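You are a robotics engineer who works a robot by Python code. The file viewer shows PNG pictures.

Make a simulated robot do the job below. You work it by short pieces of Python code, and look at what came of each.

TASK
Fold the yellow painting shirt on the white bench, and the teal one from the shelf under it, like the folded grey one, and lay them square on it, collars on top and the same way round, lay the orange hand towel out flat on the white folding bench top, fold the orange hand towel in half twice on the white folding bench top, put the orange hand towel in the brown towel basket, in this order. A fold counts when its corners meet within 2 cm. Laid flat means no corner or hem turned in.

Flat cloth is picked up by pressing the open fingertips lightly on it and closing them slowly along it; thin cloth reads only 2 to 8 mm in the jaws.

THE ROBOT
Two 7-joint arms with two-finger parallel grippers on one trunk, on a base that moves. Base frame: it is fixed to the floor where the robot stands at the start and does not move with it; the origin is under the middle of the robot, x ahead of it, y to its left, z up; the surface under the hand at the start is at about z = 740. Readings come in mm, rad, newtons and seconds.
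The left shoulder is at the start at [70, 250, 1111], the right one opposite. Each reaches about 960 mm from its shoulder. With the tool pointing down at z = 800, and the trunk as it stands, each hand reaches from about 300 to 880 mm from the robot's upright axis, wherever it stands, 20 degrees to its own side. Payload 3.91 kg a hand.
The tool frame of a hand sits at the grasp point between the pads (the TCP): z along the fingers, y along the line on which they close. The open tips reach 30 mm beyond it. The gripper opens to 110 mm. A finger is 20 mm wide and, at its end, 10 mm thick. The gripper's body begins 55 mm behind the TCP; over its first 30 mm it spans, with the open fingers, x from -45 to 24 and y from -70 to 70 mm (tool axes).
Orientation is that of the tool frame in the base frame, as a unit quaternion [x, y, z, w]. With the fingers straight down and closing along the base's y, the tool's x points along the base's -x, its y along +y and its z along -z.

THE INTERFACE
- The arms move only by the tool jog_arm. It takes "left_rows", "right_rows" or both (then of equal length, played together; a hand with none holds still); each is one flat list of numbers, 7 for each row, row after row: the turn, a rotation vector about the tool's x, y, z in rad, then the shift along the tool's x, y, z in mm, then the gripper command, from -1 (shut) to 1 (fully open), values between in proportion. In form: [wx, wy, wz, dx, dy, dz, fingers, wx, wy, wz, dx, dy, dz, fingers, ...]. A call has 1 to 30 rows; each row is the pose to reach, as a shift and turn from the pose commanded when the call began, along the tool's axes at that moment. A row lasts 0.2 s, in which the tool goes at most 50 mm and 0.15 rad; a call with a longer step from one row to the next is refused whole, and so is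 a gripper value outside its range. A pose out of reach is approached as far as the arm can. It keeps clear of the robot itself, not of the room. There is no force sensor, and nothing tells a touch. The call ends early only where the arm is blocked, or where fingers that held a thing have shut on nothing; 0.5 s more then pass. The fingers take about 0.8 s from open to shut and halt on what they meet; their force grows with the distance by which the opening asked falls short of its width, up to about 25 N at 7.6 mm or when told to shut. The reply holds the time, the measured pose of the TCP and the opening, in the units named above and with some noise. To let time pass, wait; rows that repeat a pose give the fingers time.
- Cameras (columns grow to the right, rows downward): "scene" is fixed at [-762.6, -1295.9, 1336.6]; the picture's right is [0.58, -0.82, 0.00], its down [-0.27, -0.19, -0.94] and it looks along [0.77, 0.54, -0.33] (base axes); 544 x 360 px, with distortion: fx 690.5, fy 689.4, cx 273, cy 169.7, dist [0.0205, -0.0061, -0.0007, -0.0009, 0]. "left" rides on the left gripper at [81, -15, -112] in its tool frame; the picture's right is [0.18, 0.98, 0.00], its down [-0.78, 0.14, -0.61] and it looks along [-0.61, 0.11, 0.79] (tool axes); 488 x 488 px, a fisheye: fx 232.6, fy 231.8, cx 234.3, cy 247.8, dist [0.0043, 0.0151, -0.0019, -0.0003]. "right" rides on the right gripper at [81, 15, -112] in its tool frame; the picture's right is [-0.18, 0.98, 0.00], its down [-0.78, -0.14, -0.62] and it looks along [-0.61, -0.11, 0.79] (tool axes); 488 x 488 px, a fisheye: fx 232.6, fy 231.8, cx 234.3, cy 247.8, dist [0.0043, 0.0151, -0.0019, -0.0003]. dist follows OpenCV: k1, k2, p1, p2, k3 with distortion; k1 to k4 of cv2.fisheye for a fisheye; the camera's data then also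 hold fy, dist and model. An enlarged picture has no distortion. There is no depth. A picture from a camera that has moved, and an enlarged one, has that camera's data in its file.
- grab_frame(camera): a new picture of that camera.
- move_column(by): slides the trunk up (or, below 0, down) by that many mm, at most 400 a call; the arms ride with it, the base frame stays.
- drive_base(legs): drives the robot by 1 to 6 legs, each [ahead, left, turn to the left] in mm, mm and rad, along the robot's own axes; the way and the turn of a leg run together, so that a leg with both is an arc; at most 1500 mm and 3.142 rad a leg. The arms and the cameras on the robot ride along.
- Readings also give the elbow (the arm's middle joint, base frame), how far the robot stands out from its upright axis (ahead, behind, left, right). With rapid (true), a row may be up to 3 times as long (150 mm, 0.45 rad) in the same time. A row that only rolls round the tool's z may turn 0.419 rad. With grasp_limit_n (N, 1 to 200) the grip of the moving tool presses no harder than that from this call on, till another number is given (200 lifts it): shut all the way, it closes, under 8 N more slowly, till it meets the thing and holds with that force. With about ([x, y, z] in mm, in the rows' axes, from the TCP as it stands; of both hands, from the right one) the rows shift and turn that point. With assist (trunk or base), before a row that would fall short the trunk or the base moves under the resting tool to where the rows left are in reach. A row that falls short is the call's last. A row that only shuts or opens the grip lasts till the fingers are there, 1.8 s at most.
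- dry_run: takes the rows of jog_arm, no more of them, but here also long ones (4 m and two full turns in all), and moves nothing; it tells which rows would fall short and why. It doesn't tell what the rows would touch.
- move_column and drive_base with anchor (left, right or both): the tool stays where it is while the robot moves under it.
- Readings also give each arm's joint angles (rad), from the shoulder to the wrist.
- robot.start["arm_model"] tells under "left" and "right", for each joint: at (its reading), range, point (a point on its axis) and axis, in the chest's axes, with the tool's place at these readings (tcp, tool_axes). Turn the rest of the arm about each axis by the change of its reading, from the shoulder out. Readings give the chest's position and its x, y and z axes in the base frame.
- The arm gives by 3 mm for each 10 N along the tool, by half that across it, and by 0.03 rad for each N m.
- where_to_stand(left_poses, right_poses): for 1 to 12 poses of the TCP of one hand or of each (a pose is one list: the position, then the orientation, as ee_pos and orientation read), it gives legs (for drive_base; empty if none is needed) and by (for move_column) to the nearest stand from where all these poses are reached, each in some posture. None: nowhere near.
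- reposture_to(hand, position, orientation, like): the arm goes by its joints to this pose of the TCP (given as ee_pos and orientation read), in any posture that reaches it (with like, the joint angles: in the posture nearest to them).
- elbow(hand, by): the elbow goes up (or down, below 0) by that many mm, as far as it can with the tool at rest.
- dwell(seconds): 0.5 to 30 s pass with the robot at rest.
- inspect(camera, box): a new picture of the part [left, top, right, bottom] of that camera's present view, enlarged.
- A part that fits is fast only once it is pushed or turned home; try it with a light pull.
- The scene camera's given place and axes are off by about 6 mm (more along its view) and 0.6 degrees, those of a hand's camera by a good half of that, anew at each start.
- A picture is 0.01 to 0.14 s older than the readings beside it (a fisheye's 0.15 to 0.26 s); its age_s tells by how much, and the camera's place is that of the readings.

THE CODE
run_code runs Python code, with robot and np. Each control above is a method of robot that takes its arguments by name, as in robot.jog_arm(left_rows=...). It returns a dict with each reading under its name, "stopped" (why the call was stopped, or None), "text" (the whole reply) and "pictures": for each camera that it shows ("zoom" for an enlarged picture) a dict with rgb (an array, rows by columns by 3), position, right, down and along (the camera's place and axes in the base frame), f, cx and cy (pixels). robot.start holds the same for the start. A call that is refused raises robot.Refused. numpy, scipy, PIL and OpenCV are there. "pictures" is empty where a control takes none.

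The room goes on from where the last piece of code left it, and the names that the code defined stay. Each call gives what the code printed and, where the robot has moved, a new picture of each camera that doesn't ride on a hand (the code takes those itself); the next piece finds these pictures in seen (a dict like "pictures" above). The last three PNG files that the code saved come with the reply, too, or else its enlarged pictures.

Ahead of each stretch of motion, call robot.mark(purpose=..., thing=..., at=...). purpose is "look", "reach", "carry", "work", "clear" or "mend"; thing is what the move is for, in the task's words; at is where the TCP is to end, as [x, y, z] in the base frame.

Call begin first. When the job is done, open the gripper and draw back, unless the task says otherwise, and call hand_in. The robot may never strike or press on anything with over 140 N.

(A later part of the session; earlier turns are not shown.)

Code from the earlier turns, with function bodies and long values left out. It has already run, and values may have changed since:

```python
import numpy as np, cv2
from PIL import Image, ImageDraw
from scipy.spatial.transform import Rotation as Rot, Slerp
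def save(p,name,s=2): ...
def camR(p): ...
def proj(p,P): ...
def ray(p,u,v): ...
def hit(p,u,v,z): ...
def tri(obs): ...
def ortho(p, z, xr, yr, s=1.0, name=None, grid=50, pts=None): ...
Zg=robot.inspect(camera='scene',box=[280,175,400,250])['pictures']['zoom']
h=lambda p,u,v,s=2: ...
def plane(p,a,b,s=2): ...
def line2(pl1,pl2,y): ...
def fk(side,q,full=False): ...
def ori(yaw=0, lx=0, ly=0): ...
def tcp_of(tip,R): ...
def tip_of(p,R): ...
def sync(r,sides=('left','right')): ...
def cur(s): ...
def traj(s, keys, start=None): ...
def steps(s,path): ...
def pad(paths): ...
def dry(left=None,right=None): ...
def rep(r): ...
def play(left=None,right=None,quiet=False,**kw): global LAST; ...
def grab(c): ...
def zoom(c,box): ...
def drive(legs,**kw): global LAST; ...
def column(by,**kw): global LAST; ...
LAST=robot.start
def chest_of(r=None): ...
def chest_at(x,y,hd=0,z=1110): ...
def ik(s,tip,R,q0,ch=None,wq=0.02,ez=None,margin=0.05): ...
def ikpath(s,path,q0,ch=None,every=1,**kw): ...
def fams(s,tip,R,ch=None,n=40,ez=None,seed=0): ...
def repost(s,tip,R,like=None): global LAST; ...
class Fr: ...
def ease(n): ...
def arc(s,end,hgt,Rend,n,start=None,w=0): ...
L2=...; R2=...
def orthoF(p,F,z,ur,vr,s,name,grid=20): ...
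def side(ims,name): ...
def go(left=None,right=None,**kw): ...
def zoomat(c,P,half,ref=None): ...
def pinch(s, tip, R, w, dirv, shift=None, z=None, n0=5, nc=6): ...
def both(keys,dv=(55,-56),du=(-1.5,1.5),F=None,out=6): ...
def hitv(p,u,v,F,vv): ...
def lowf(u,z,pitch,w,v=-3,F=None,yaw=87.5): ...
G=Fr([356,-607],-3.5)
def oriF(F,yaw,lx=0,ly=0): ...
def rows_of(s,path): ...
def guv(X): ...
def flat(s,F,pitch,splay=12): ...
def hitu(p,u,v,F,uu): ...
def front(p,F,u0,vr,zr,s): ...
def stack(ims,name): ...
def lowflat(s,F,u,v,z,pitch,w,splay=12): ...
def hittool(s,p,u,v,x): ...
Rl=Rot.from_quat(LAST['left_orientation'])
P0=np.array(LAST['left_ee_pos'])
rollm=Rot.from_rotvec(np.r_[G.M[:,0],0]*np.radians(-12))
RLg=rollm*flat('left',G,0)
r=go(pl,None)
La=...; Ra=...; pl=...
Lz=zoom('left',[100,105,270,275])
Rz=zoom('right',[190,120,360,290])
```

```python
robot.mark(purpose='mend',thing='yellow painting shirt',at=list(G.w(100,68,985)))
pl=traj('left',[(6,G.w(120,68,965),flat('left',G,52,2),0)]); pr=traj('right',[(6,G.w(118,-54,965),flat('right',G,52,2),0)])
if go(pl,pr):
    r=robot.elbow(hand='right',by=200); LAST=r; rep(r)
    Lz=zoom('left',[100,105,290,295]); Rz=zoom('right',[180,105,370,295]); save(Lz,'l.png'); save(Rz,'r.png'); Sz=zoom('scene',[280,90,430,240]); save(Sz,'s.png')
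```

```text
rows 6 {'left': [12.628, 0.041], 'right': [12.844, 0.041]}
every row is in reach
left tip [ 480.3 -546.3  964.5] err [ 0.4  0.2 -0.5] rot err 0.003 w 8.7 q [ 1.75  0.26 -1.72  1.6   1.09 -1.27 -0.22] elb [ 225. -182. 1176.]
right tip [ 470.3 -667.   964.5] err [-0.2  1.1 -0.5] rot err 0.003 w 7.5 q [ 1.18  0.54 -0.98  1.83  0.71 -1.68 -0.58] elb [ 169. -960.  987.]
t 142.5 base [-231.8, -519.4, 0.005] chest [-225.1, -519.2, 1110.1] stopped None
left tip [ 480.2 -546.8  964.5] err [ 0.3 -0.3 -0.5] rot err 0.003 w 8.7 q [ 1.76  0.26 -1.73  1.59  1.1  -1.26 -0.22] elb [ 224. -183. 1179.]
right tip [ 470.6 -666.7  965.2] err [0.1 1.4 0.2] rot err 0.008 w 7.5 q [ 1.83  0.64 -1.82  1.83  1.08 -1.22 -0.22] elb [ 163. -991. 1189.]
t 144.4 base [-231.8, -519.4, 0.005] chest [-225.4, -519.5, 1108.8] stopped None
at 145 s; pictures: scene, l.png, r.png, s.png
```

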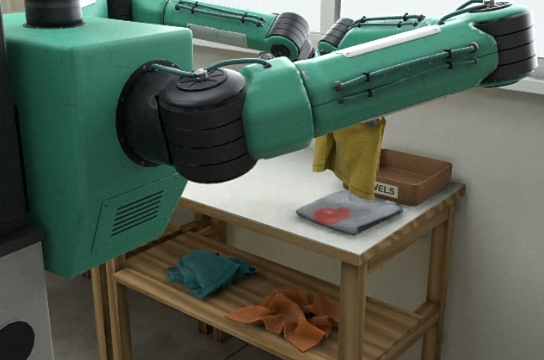

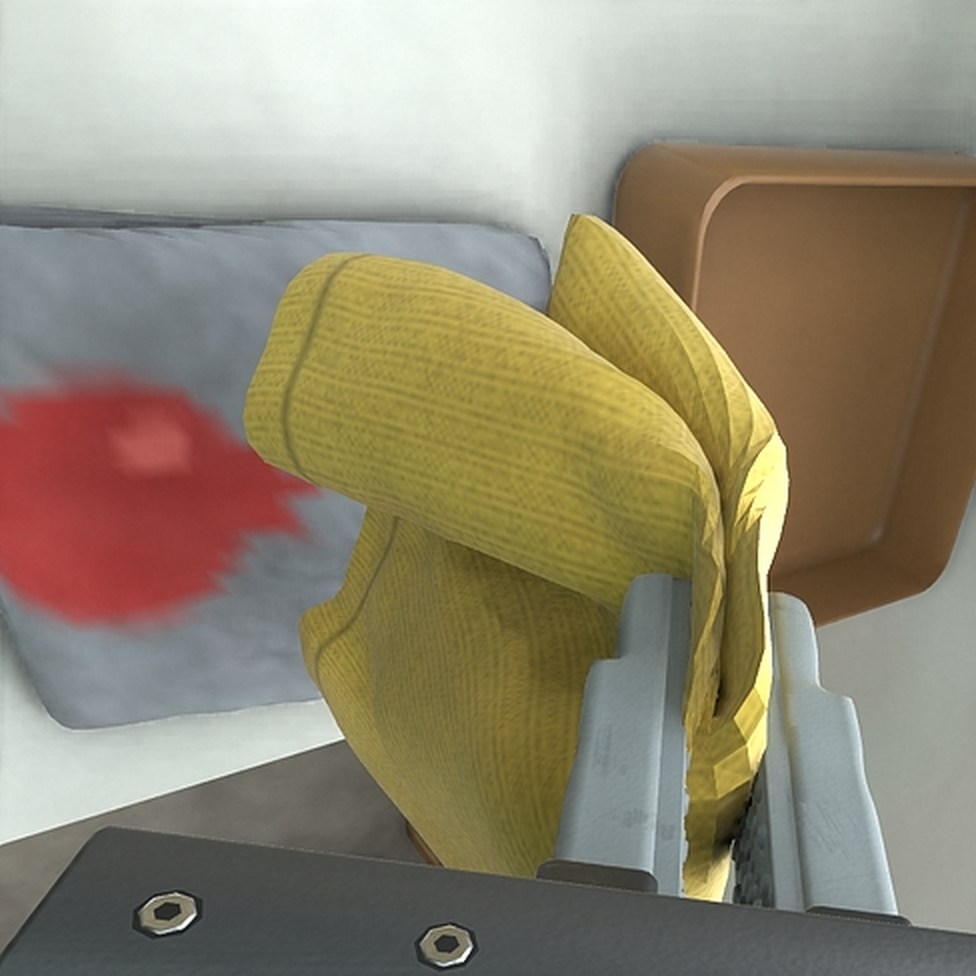

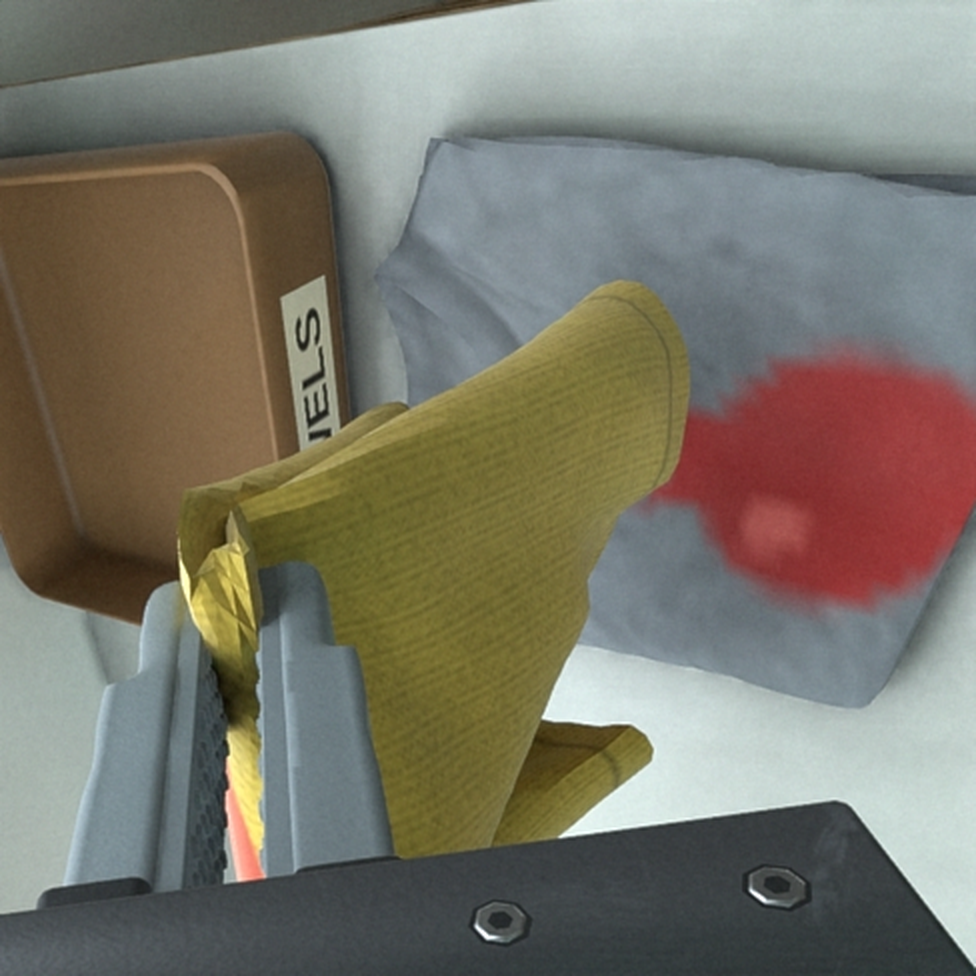

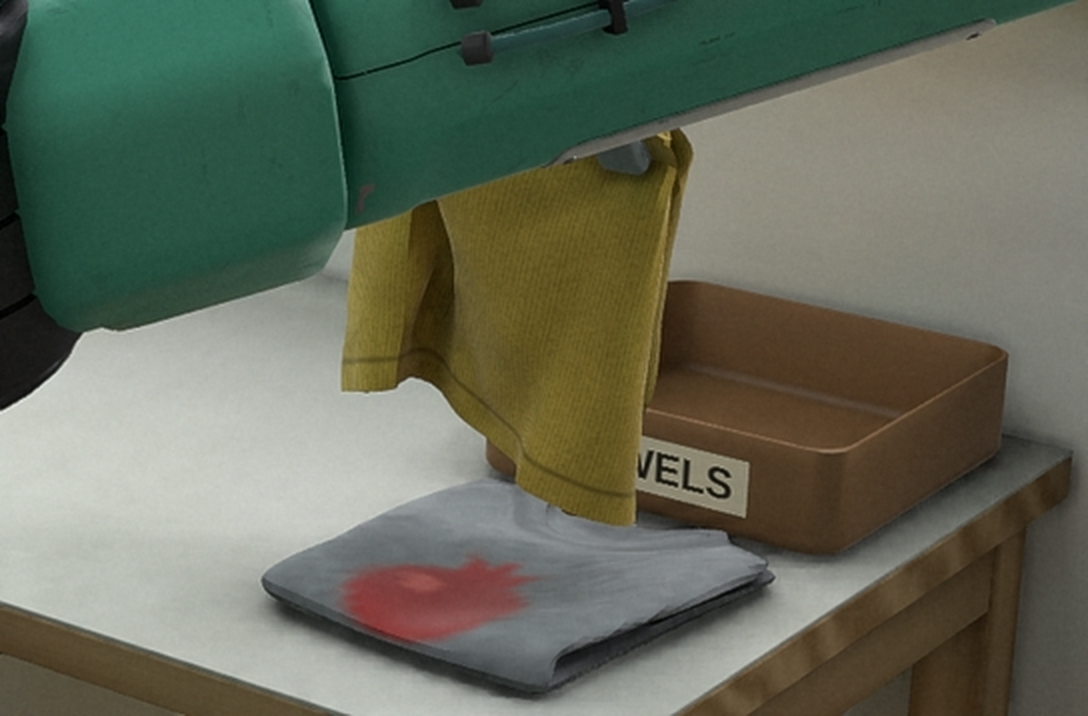

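```python
for nm,o in dict(hemL=[h(Sz,343,390),h(Lz,246,430),h(Rz,652,748)],hemR=[h(Sz,632,525),h(Rz,622,282)],hemRm=[h(Sz,520,510),h(Lz,302,625),h(Rz,678,470)],
   greyFL=[h(Sz,263,582),h(Rz,860,706)],greyFR=[h(Sz,545,690),h(Lz,65,727)],greySR=[h(Sz,768,568),h(Rz,432,140)]).items():
    X,e=tri(o); print(nm,guv(X),e)
side([orthoF(p,G,750,(-50,260),(-140,140),2,None) for p in (Zg,Sz)],'o.png')
```

```text
hemL [ 84.  58. 832.] [3.0, 2.1, 2.6]
hemR [130. -62. 781.] [3.6, 3.6]
hemRm [101. -21. 793.] [7.0, 3.9, 8.3]
greyFL [ 44.  81. 746.] [4.7, 4.7]
greyFR [ 32. -82. 739.] [1.6, 1.6]
greySR [212. -91. 740.] [1.2, 1.2]
at 145 s; pictures: o.png
```

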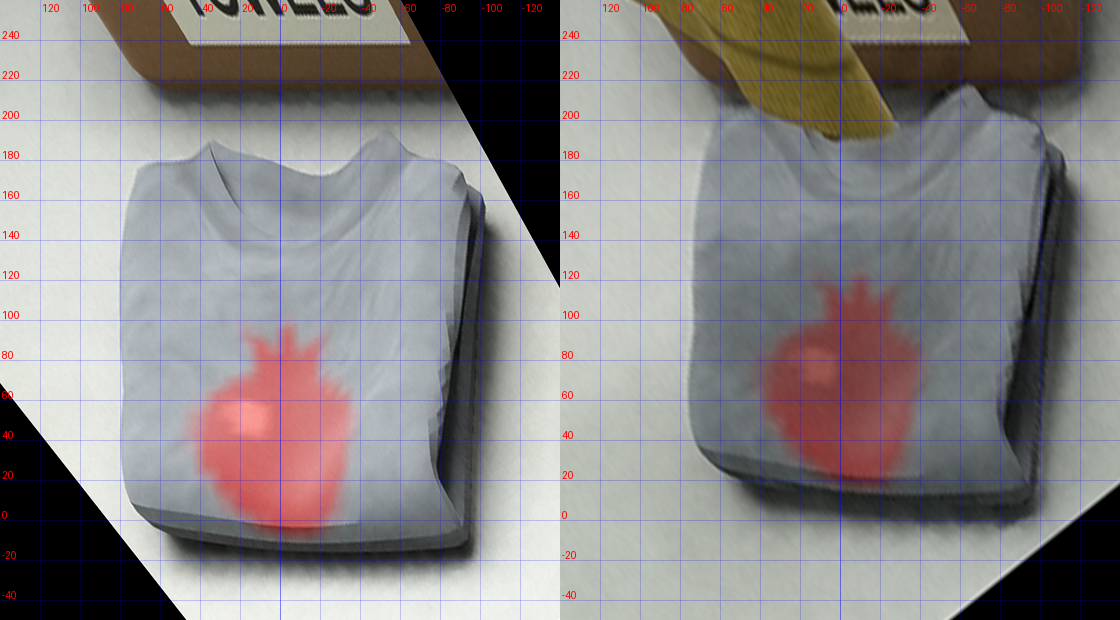

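```python
B=Fr([333,-360],-2.7)    # on the bench's front edge
robot.mark(purpose='mend',thing='yellow painting shirt',at=list(B.w(-40,60,990)))
def vert(s,F,lx=0,out=4):
    sg=1 if s=='left' else -1
    return oriF(F,-90*sg,lx,out*sg)
pl=traj('left',[(5,G.w(70,120,975),flat('left',G,62,3),0),(8,B.w(-35,60,965),vert('left',B,-8),0)])
pr=traj('right',[(5,G.w(68,-2,975),flat('right',G,62,3),0),(8,B.w(-36,-61,965),vert('right',B,-8),0)])
if go(pl,pr):
    drive([[100,40,0]],anchor='both')
    Lz=zoom('left',[100,105,340,345]); Rz=zoom('right',[130,105,370,345]); save(Lz,'l.png',1.5); save(Rz,'r.png',1.5); Sz=zoom('scene',[160,90,360,260]); save(Sz,'s.png')
```

```text
rows 13 {'left': [39.171, 0.045], 'right': [38.764, 0.045]}
every row is in reach
left tip [ 301.3 -298.2  964. ] err [ 0.4  0.2 -1. ] rot err 0.006 w 8.7 q [ 1.82  0.93 -1.65  2.05  1.66 -1.47 -0.5 ] elb [  86.   42. 1168.]
right tip [ 293.8 -416.7  965. ] err [-0.4  2.5 -0. ] rot err 0.005 w 7.2 q [ 1.8   0.13 -1.63  1.69  1.65 -1.45  0.04] elb [ 229. -801. 1199.]
t 148.0 base [-231.8, -519.4, 0.005] chest [-225.6, -517.3, 1107.7] stopped None
left tip [ 299.9 -297.8  964.7] err [0. 0. 0.] rot err 0.000 w 8.7 q [ 1.85  0.93 -1.63  2.34  1.68 -1.47 -0.21] elb [ 185.   80. 1178.]
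right tip [ 293.6 -416.9  965.1] err [0. 0. 0.] rot err 0.000 w 7.2 q [ 1.84  0.22 -1.6   2.03  1.66 -1.45  0.29] elb [ 320. -796. 1213.]
t 151.1 base [-134.1, -475.6, -0.005] chest [-127.0, -477.6, 1108.2] stopped None
at 153 s; pictures: scene, l.png, r.png, s.png
```

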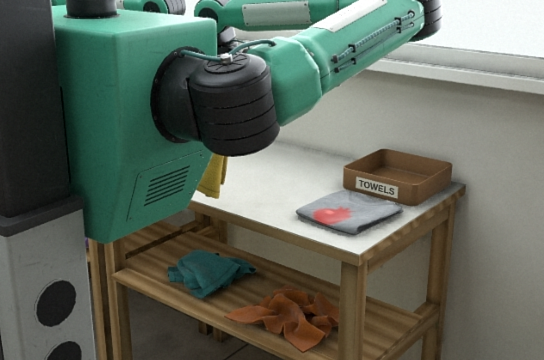

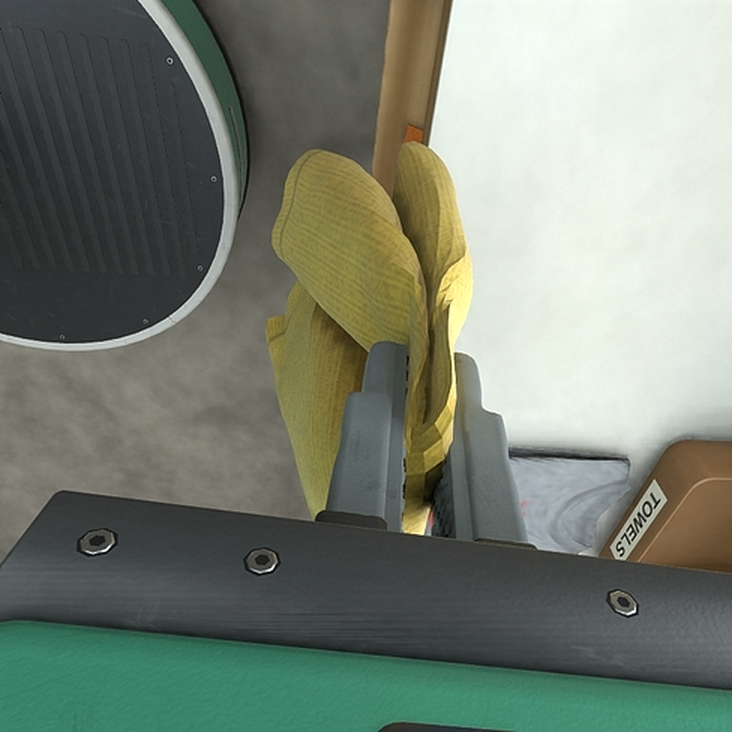

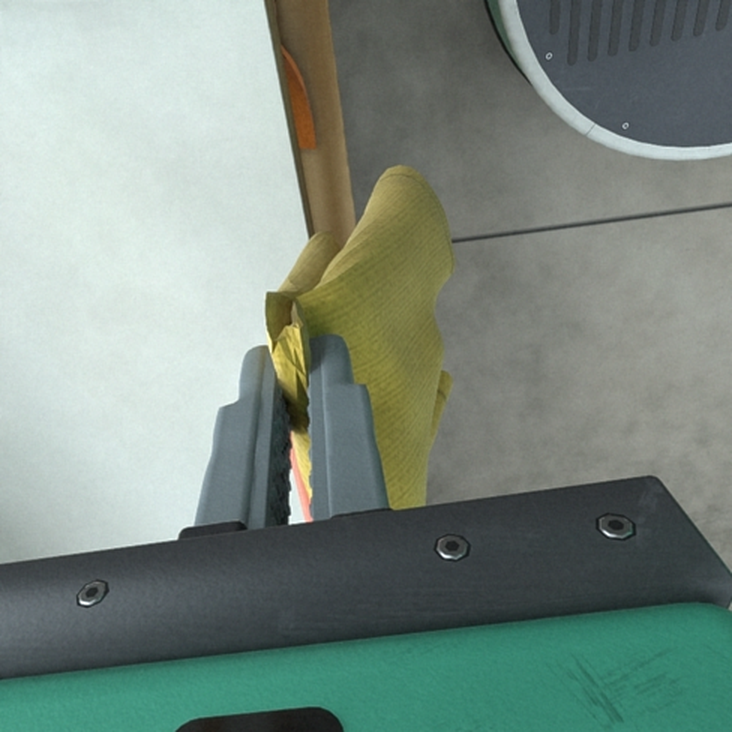

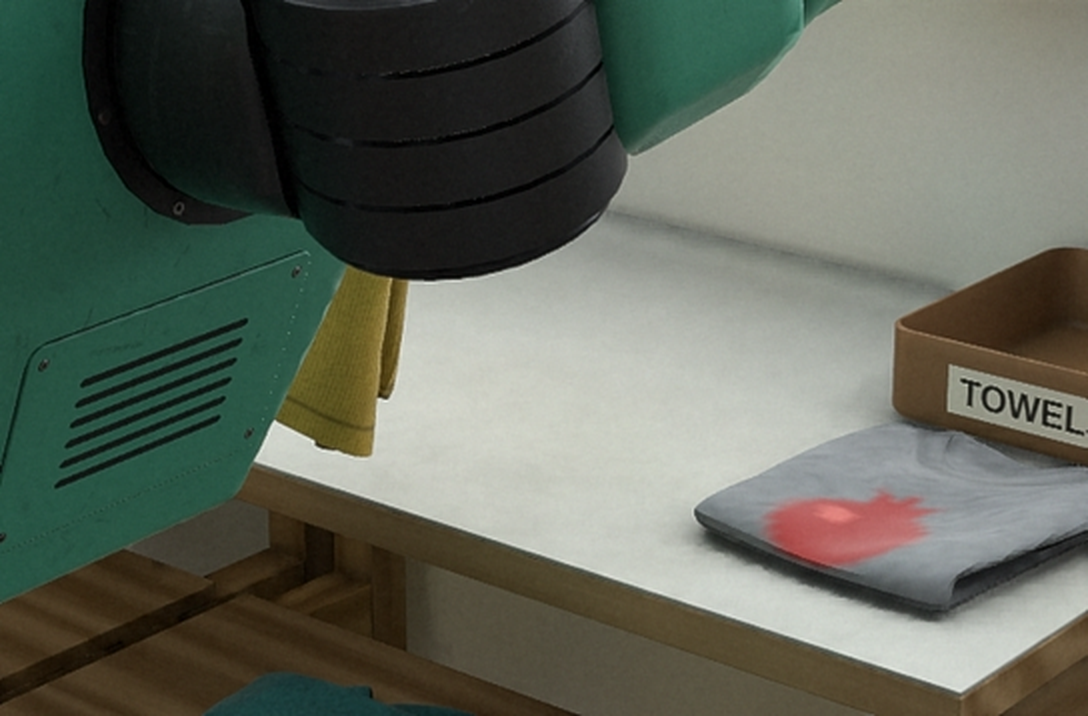

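```python
robot.mark(purpose='mend',thing='yellow painting shirt',at=list(B.w(235,60,795)))
def pair(keys,F,dv,du=(0,0),out=4):
    return [traj(s,[(n,F.w(u+d,v,z),vert(s,F,lx,out),w) for n,u,z,lx,w in keys]) for s,v,d in (('left',dv[0],du[0]),('right',dv[1],du[1]))]
pl,pr=pair([(5,-45,850,0,0),(4,15,795,12,0),(8,222,764,22,0),(1,224,764,22,0),(2,225,766,18,30),(3,250,800,12,34),(6,140,870,0,40)],B,(61,-60))
if go(pl,pr,cuts=[0,18,29]):
    La=grab('left'); Ra=grab('right')
    Lz=zoomat('left',B.w(130,20,760),90); Rz=zoomat('right',B.w(130,-20,760),90); save(Lz,'l.png',1.6); save(Rz,'r.png',1.6)
    side([orthoF(p,B,755,(-20,290),(-140,140),2,None) for p in (La,Ra)],'o.png')
```

```text
rows 29 {'left': [34.886, 0.052], 'right': [34.886, 0.052]}
every row is in reach
left tip [ 476.3 -306.7  869.7] err [ 0.6 -1.  -0.3] rot err 0.001 w 39.6 q [ 1.68  0.68 -1.76  1.7   1.67 -1.38 -0.61] elb [ 260.    8. 1140.]
right tip [ 470.2 -427.3  869.2] err [ 0.1 -0.8 -0.8] rot err 0.006 w 40.2 q [ 1.66  0.2  -1.73  1.47  1.69 -1.36 -0.27] elb [ 334. -788. 1140.]
t 161.2 base [-134.2, -475.7, -0.005] chest [-125.7, -477.8, 1108.1] stopped None
at 161 s; pictures: scene, l.png, r.png, o.png
```

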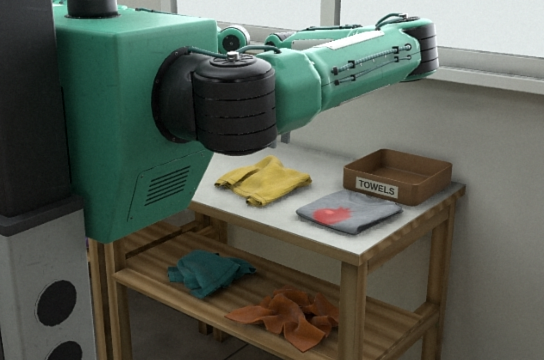

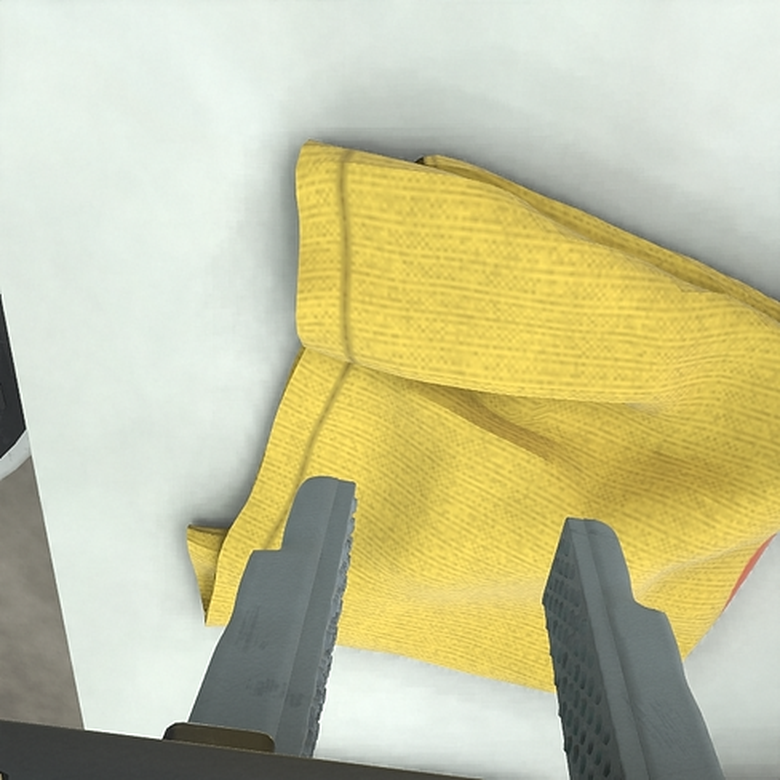

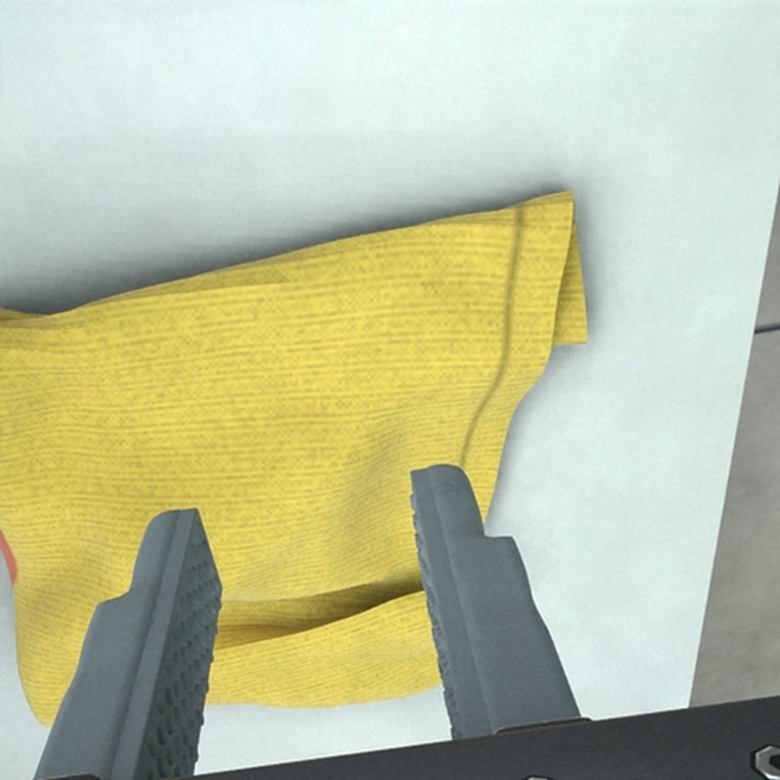

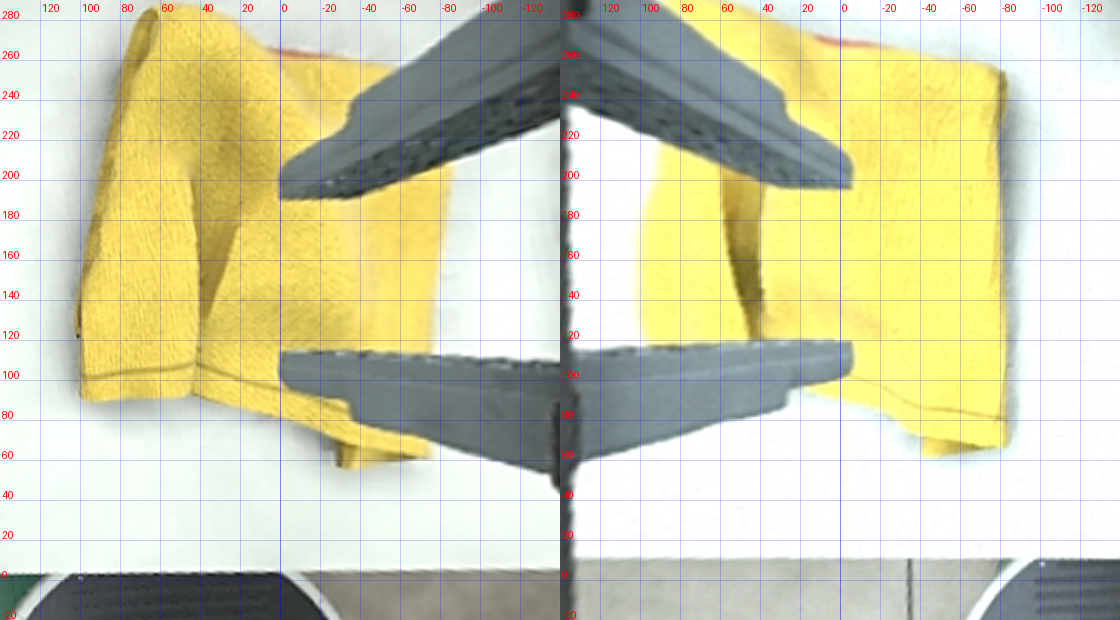

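```python
Sz=zoom('scene',[205,145,320,220]); save(Sz,'s.png'); Sz2=zoomat('scene',B.w(85,50,755),30); save(Sz2,'s2.png'); Lz2=zoomat('left',B.w(120,80,755),45); save(Lz2,'l.png',1.6)
```

```text
at 161 s; pictures: s.png, s2.png, l.png
```

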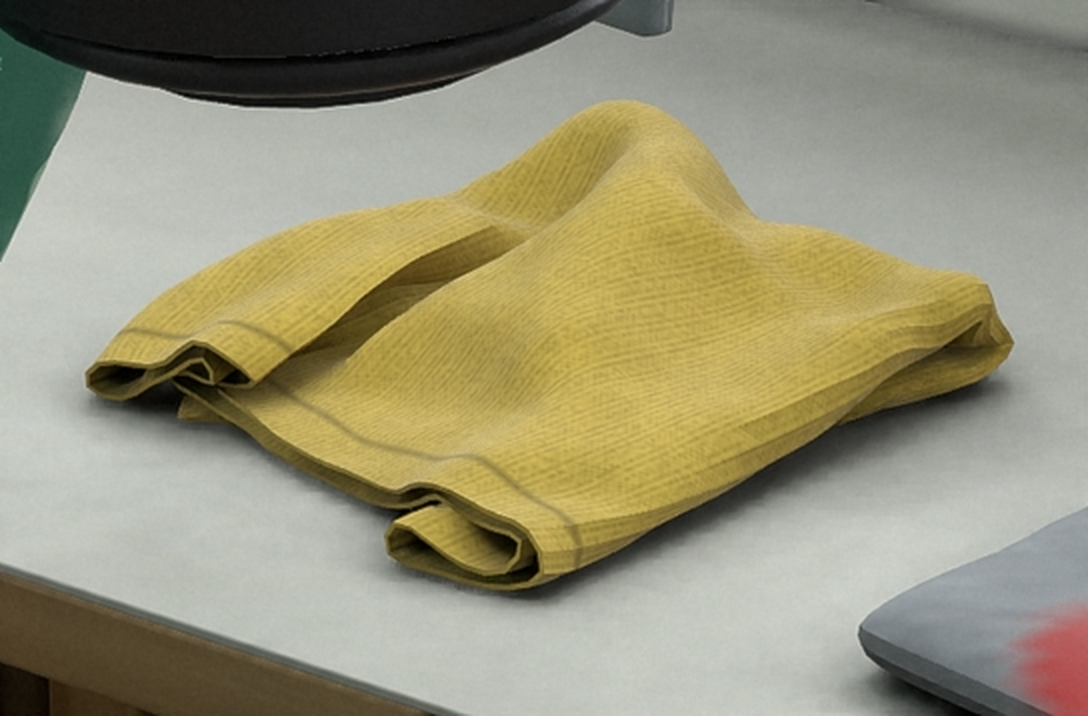

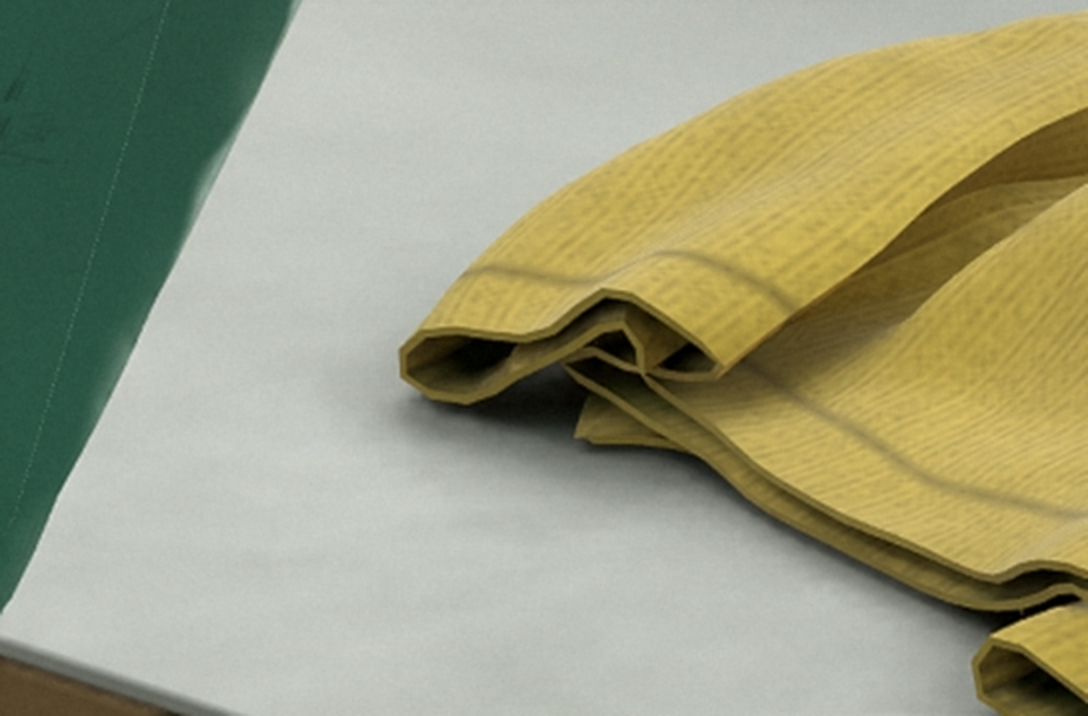

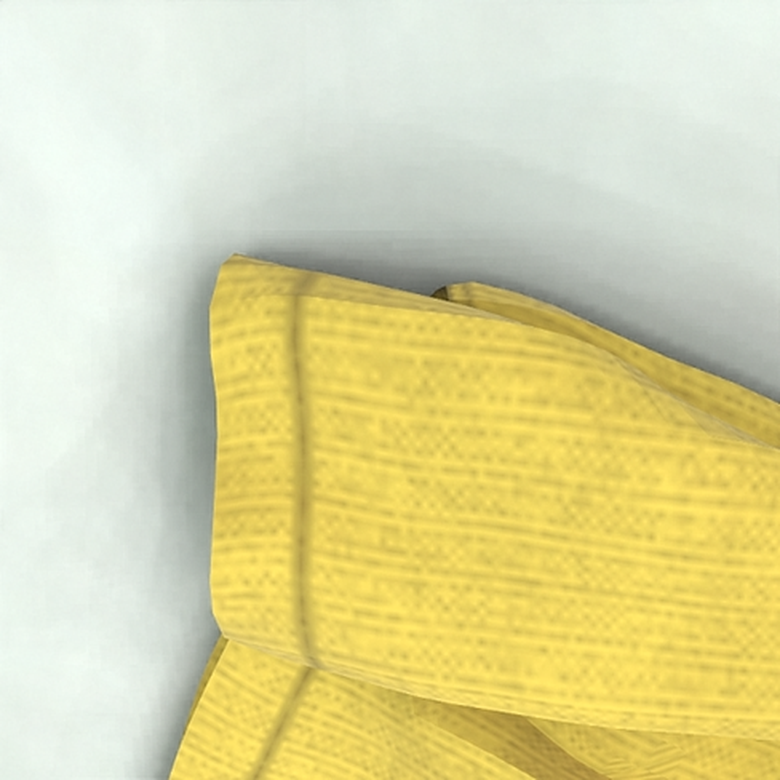

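```python
def crop(p,box,s): 
    return Image.fromarray(p['rgb']).crop(box).resize(((box[2]-box[0])*s,(box[3]-box[1])*s),Image.BICUBIC)
side([crop(L2,(420,260,488,400),6),crop(R2,(400,295,488,435),6)],'a.png')
S=zoom('scene',[130,0,330,130]); 
print(tri([h(L2,941,564),h(R2,928,630)]))
```

```text
(array([788.79782684, 293.8576453 , 999.6059757 ]), [5.2, 5.2])
at 161 s; pictures: a.png
```

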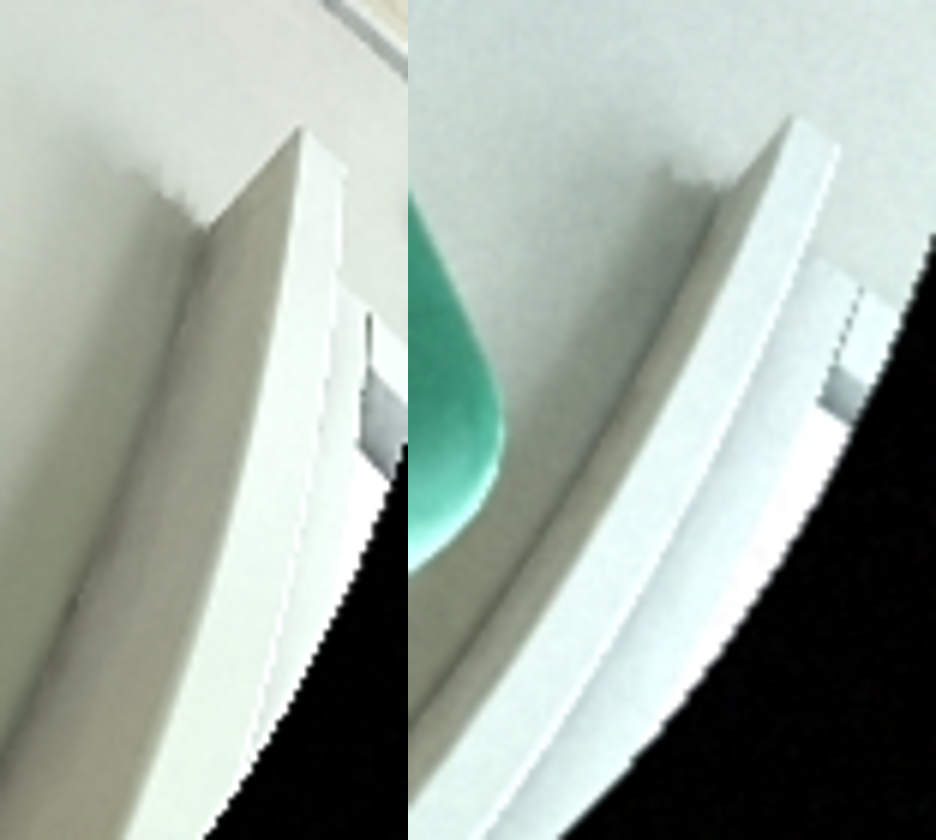

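```python
robot.mark(purpose='mend',thing='yellow painting shirt',at=list(B.w(98,82,810)))
drive([[70,100,0]],anchor='both')
pl=traj('left',[(6,B.w(97,82,785),vert('left',B,-4),34)]); pr=traj('right',[(6,B.w(76,-60,785),vert('right',B,-6),42)])
if go(pl,pr):
    La=grab('left'); Ra=grab('right')
    side([orthoF(p,B,746,(-20,220),(-140,140),2.2,None) for p in (La,Ra)],'o.png')
```

```text
left tip [ 475.8 -307.2  870.1] err [0. 0. 0.] rot err 0.000 w 39.6 q [ 1.68  0.53 -1.75  1.87  1.64 -1.36 -0.3 ] elb [ 362.   57. 1144.]
right tip [ 471.  -427.6  869.9] err [0. 0. 0.] rot err 0.000 w 40.2 q [ 1.69  0.49 -1.76  1.86  1.64 -1.34 -0.16] elb [ 371. -798. 1147.]
t 164.4 base [-62.1, -377.1, 0.006] chest [-55.8, -377.8, 1107.4] stopped None
rows 6 {'left': [23.768, 0.012], 'right': [26.087, 0.018]}
every row is in reach
left tip [ 433.9 -282.4  784.6] err [ 0.2  0.2 -0.4] rot err 0.005 w 33.6 q [ 1.58  0.61 -1.86  2.03  1.38 -1.23 -0.16] elb [ 349.   84. 1104.]
right tip [ 405.6 -423.5  785.5] err [-0.5 -0.   0.5] rot err 0.006 w 43.2 q [ 1.59  0.48 -1.88  2.07  1.32 -1.24  0.12] elb [ 375. -794. 1108.]
t 166.2 base [-62.1, -377.2, 0.006] chest [-56.1, -377.8, 1107.2] stopped None
at 166 s; pictures: scene, o.png
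```

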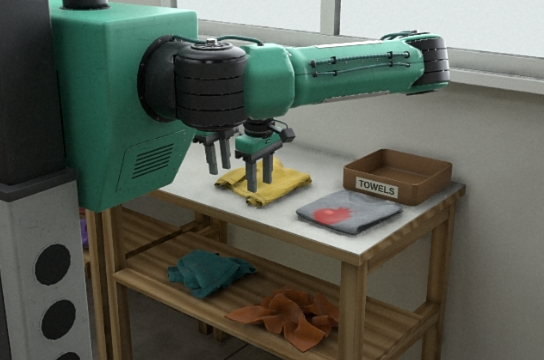

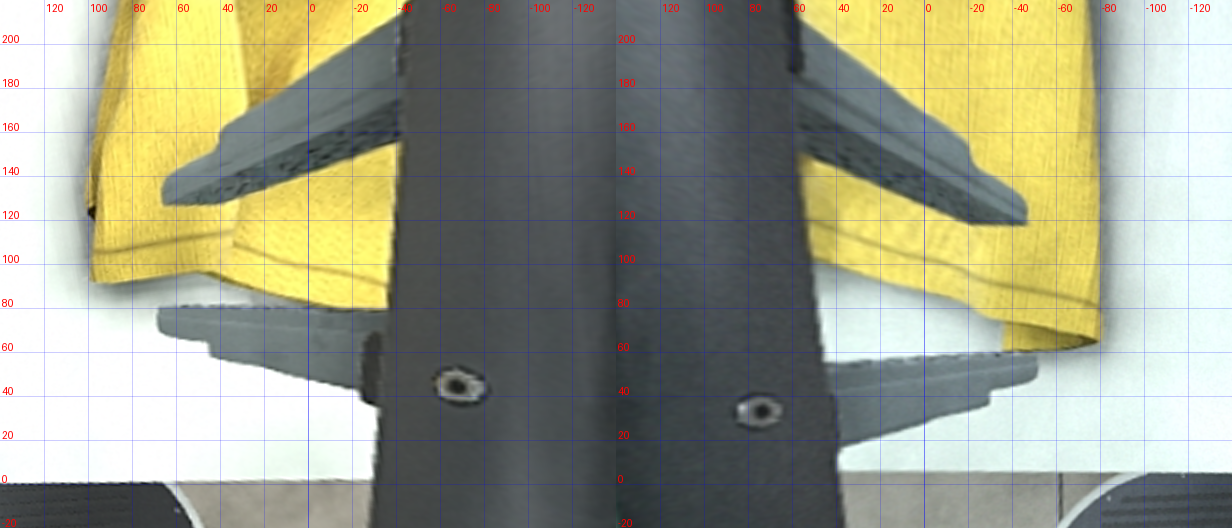

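```python
bu=np.r_[B.M[:,0],0]; bv=np.r_[B.M[:,1],0]
pl=pinch('left',B.w(100,86,0),vert('left',B,-3,2),31,bu,shift=8,z=742,nc=5); pr=pinch('right',B.w(77,-60,0),vert('right',B,-5,3),42,bu,shift=14,z=743,nc=5)
r=go(pl,pr)
if r and min(r['left_grip_width'],r['right_grip_width'])>1.2:
    pl=traj('left',[(3,B.w(85,95,765),vert('left',B,-10),0),(7,B.w(-45,125,800),vert('left',B,-10),0)])
    pr=traj('right',[(3,B.w(72,-60,765),vert('right',B,-10),0),(7,B.w(-40,-62,800),vert('right',B,-10),0)])
    if go(pl,pr):
        La=grab('left'); Ra=grab('right'); save(La,'l.png',1.6); save(zoom('scene',[170,140,300,225]),'s.png')
        side([orthoF(p,B,750,(-80,220),(-140,160),2,None) for p in (La,Ra)],'o.png')
```

```text
rows 12 {'left': [14.546, 0.013], 'right': [13.919, 0.008]}
every row is in reach
left tip [ 445.2 -279.5  745.6] err [ 0.3 -0.3  3.6] rot err 0.008 w 3.0 q [ 1.52  0.57 -1.89  1.95  1.34 -1.22 -0.19] elb [ 355.   73. 1082.]
right tip [ 420.7 -423.5  747. ] err [-0.4  0.7  4. ] rot err 0.007 w 6.0 q [ 1.52  0.45 -1.91  1.98  1.28 -1.21  0.08] elb [ 377. -786. 1084.]
t 169.4 base [-62.1, -377.2, 0.006] chest [-57.6, -377.9, 1107.4] stopped None
rows 10 {'left': [26.453, 0.042], 'right': [22.541, 0.03]}
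every row is in reach
left tip [ 294.7 -233.6  799.7] err [ 0.8 -0.6 -0.3] rot err 0.005 w 3.0 q [ 1.57  0.78 -1.94  2.52  1.08 -1.31  0.19] elb [ 305.  141. 1101.]
right tip [ 290.3 -418.8  800.5] err [0.2 1.3 0.5] rot err 0.004 w 5.4 q [ 1.57  0.4  -1.88  2.39  1.15 -1.38  0.53] elb [ 386. -767. 1101.]
t 172.0 base [-62.1, -377.2, 0.006] chest [-56.6, -377.5, 1106.9] stopped None
at 172 s; pictures: scene, l.png, s.png, o.png
```

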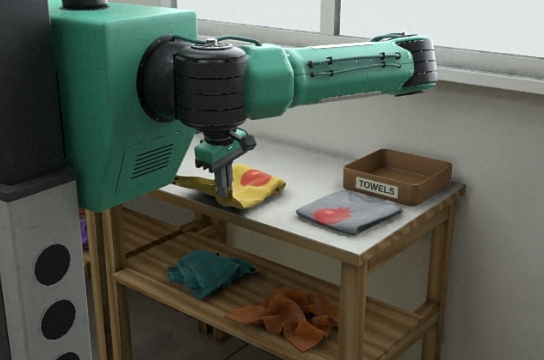

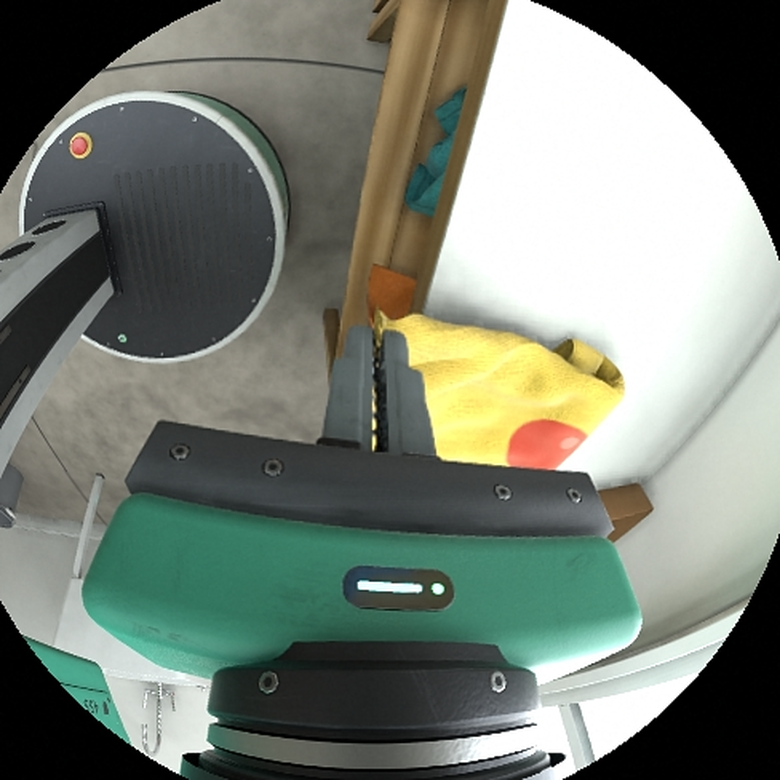

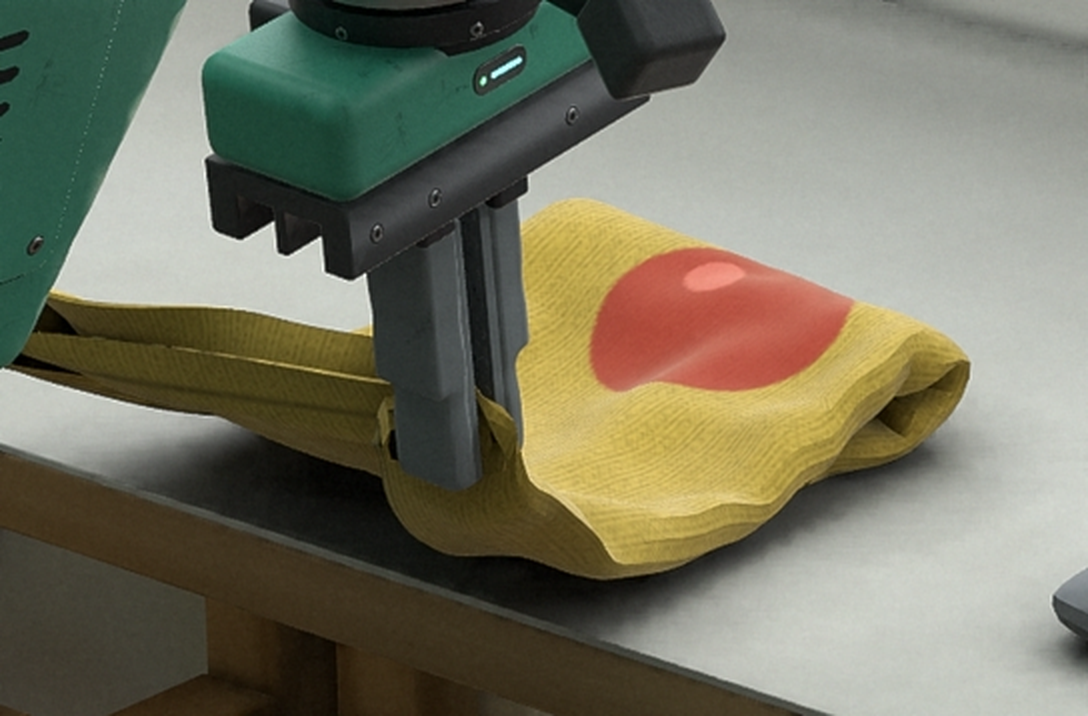

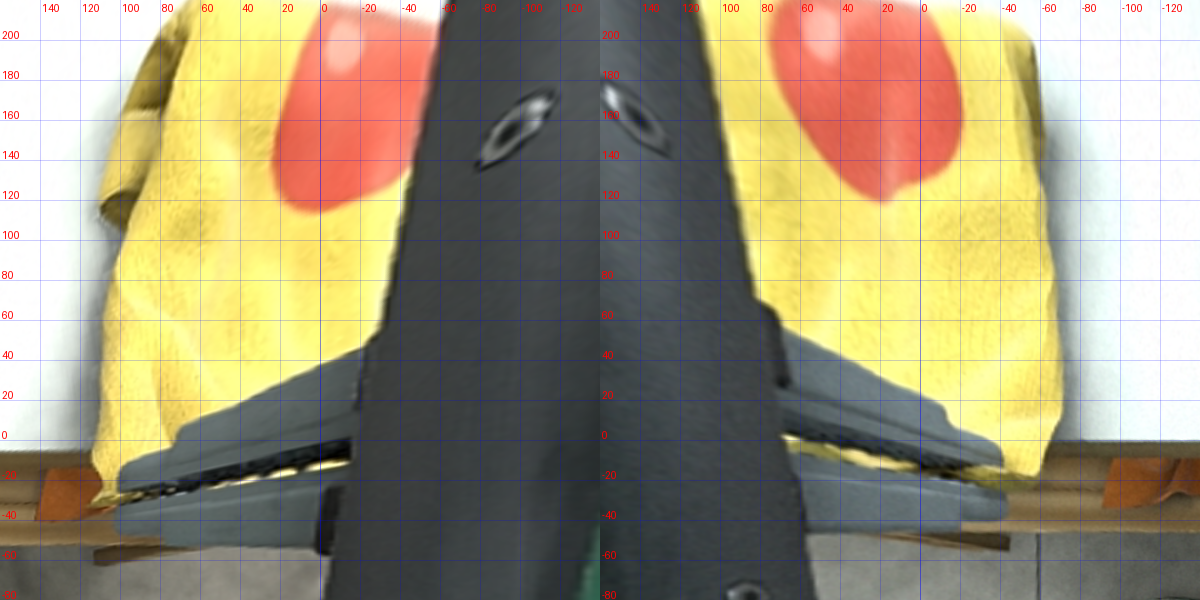

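```python
pl,pr=pair([(6,-25,930,-8,0),(8,-25,1070,-18,0),(4,-48,1118,-22,0)],B,(125,-62),du=(-3,3))
if go(pl,pr):
    La=grab('left'); Ra=grab('right'); save(La,'l.png',1.6); save(Ra,'r.png',1.6); save(zoom('scene',[120,20,380,220]),'s.png')
```

```text
rows 18 {'left': [28.936, 0.022], 'right': [28.973, 0.022]}
every row is in reach
left tip [ 287.3 -231.8 1117.2] err [-0.6  0.9 -0.8] rot err 0.004 w 3.0 q [ 2.24  0.83 -1.39  2.45  1.98 -1.58  0.05] elb [ 230.  154. 1286.]
right tip [ 284.8 -418.6 1117.5] err [-0.3  1.2 -0.5] rot err 0.005 w 5.4 q [ 2.17  0.45 -1.34  2.32  1.91 -1.63  0.39] elb [ 313. -783. 1319.]
t 176.3 base [-62.1, -377.2, 0.006] chest [-57.4, -377.4, 1107.4] stopped None
at 178 s; pictures: scene, l.png, r.png, s.png
```

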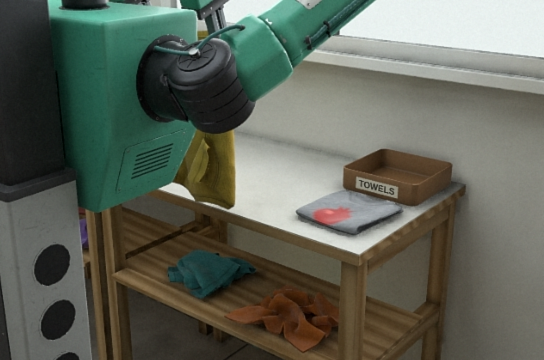

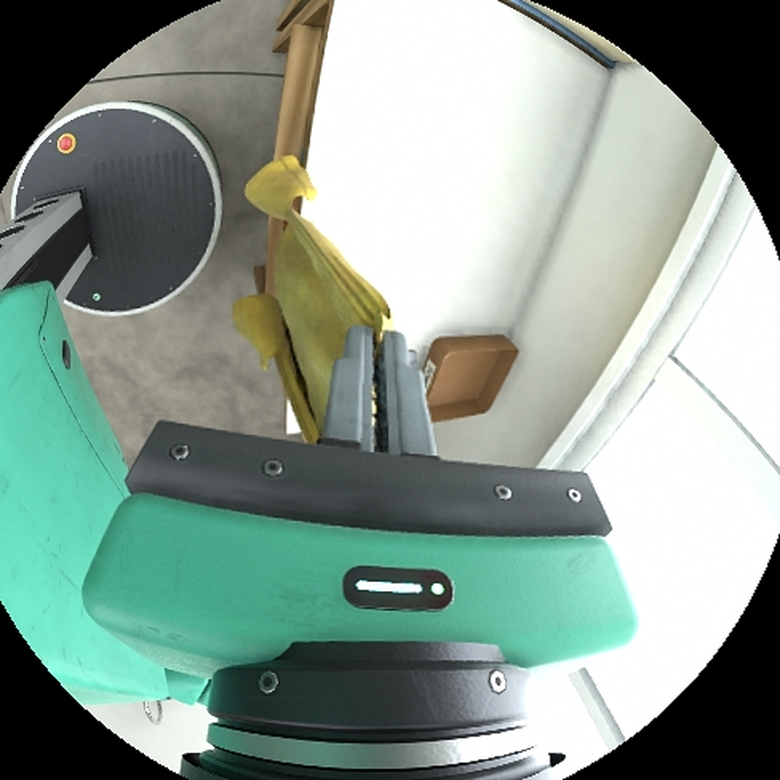

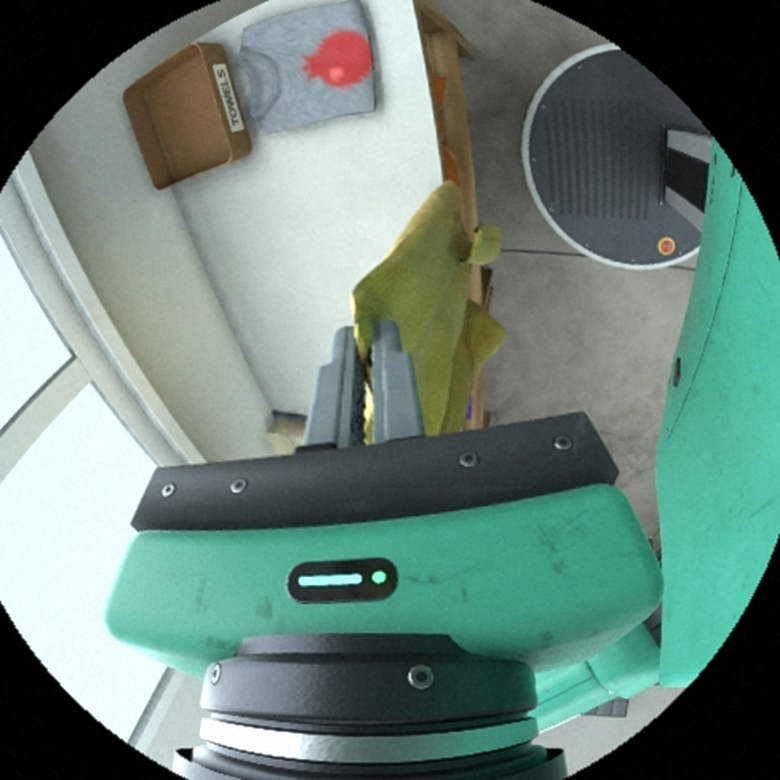

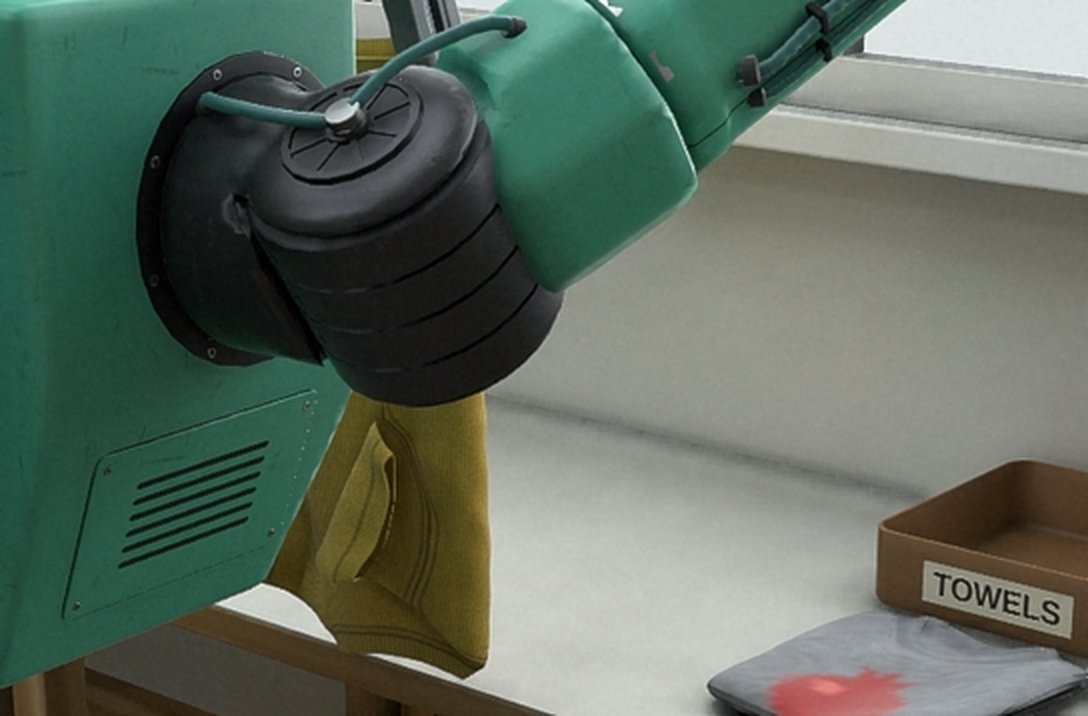

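```python
robot.mark(purpose='mend',thing='yellow painting shirt',at=list(B.w(375,255,790)))
drive([[20,135,0]])
print(B.uv(cur('left')[0]),B.uv(cur('right')[0]))
pl,pr=pair([(3,-50,1070,-18,0),(7,-35,880,-5,0),(4,25,800,10,0),(8,200,772,12,0),(8,372,760,-8,0)],B,(258,71),du=(-3,3))
if go(pl,pr):
    La=grab('left'); Ra=grab('right'); save(La,'l.png',1.6); save(Ra,'r.png',1.6); save(zoom('scene',[150,110,340,225]),'s.png')
```

```text
left tip [ 307.7  -96.7 1117. ] err [0. 0. 0.] rot err 0.000 w 3.0 q [ 2.24  0.83 -1.39  2.45  1.98 -1.58  0.05] elb [ 250.  288. 1286.]
right tip [ 305.2 -283.  1117.5] err [0. 0. 0.] rot err 0.000 w 5.4 q [ 2.17  0.45 -1.34  2.31  1.91 -1.63  0.39] elb [ 333. -649. 1319.]
t 180.1 base [-41.9, -243.5, 0.003] chest [-37.2, -241.9, 1107.1] stopped None
[-37.66206131 261.77846262] [-31.42159997  75.61705365]
rows 30 {'left': [30.149, 0.065], 'right': [30.111, 0.065]}
left hand would fall short: row 3, 4, 5, 6, 7, 8, 9, 10, 11 (row 3: joint 4 at its end (1 is at the shoulder); short by 5.0 mm and 0.0 rad; another posture of the arm reaches the last pose; with assist the robot looks for a place from which the rows are in reach)
NOT RUN
at 181 s; pictures: scene
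```

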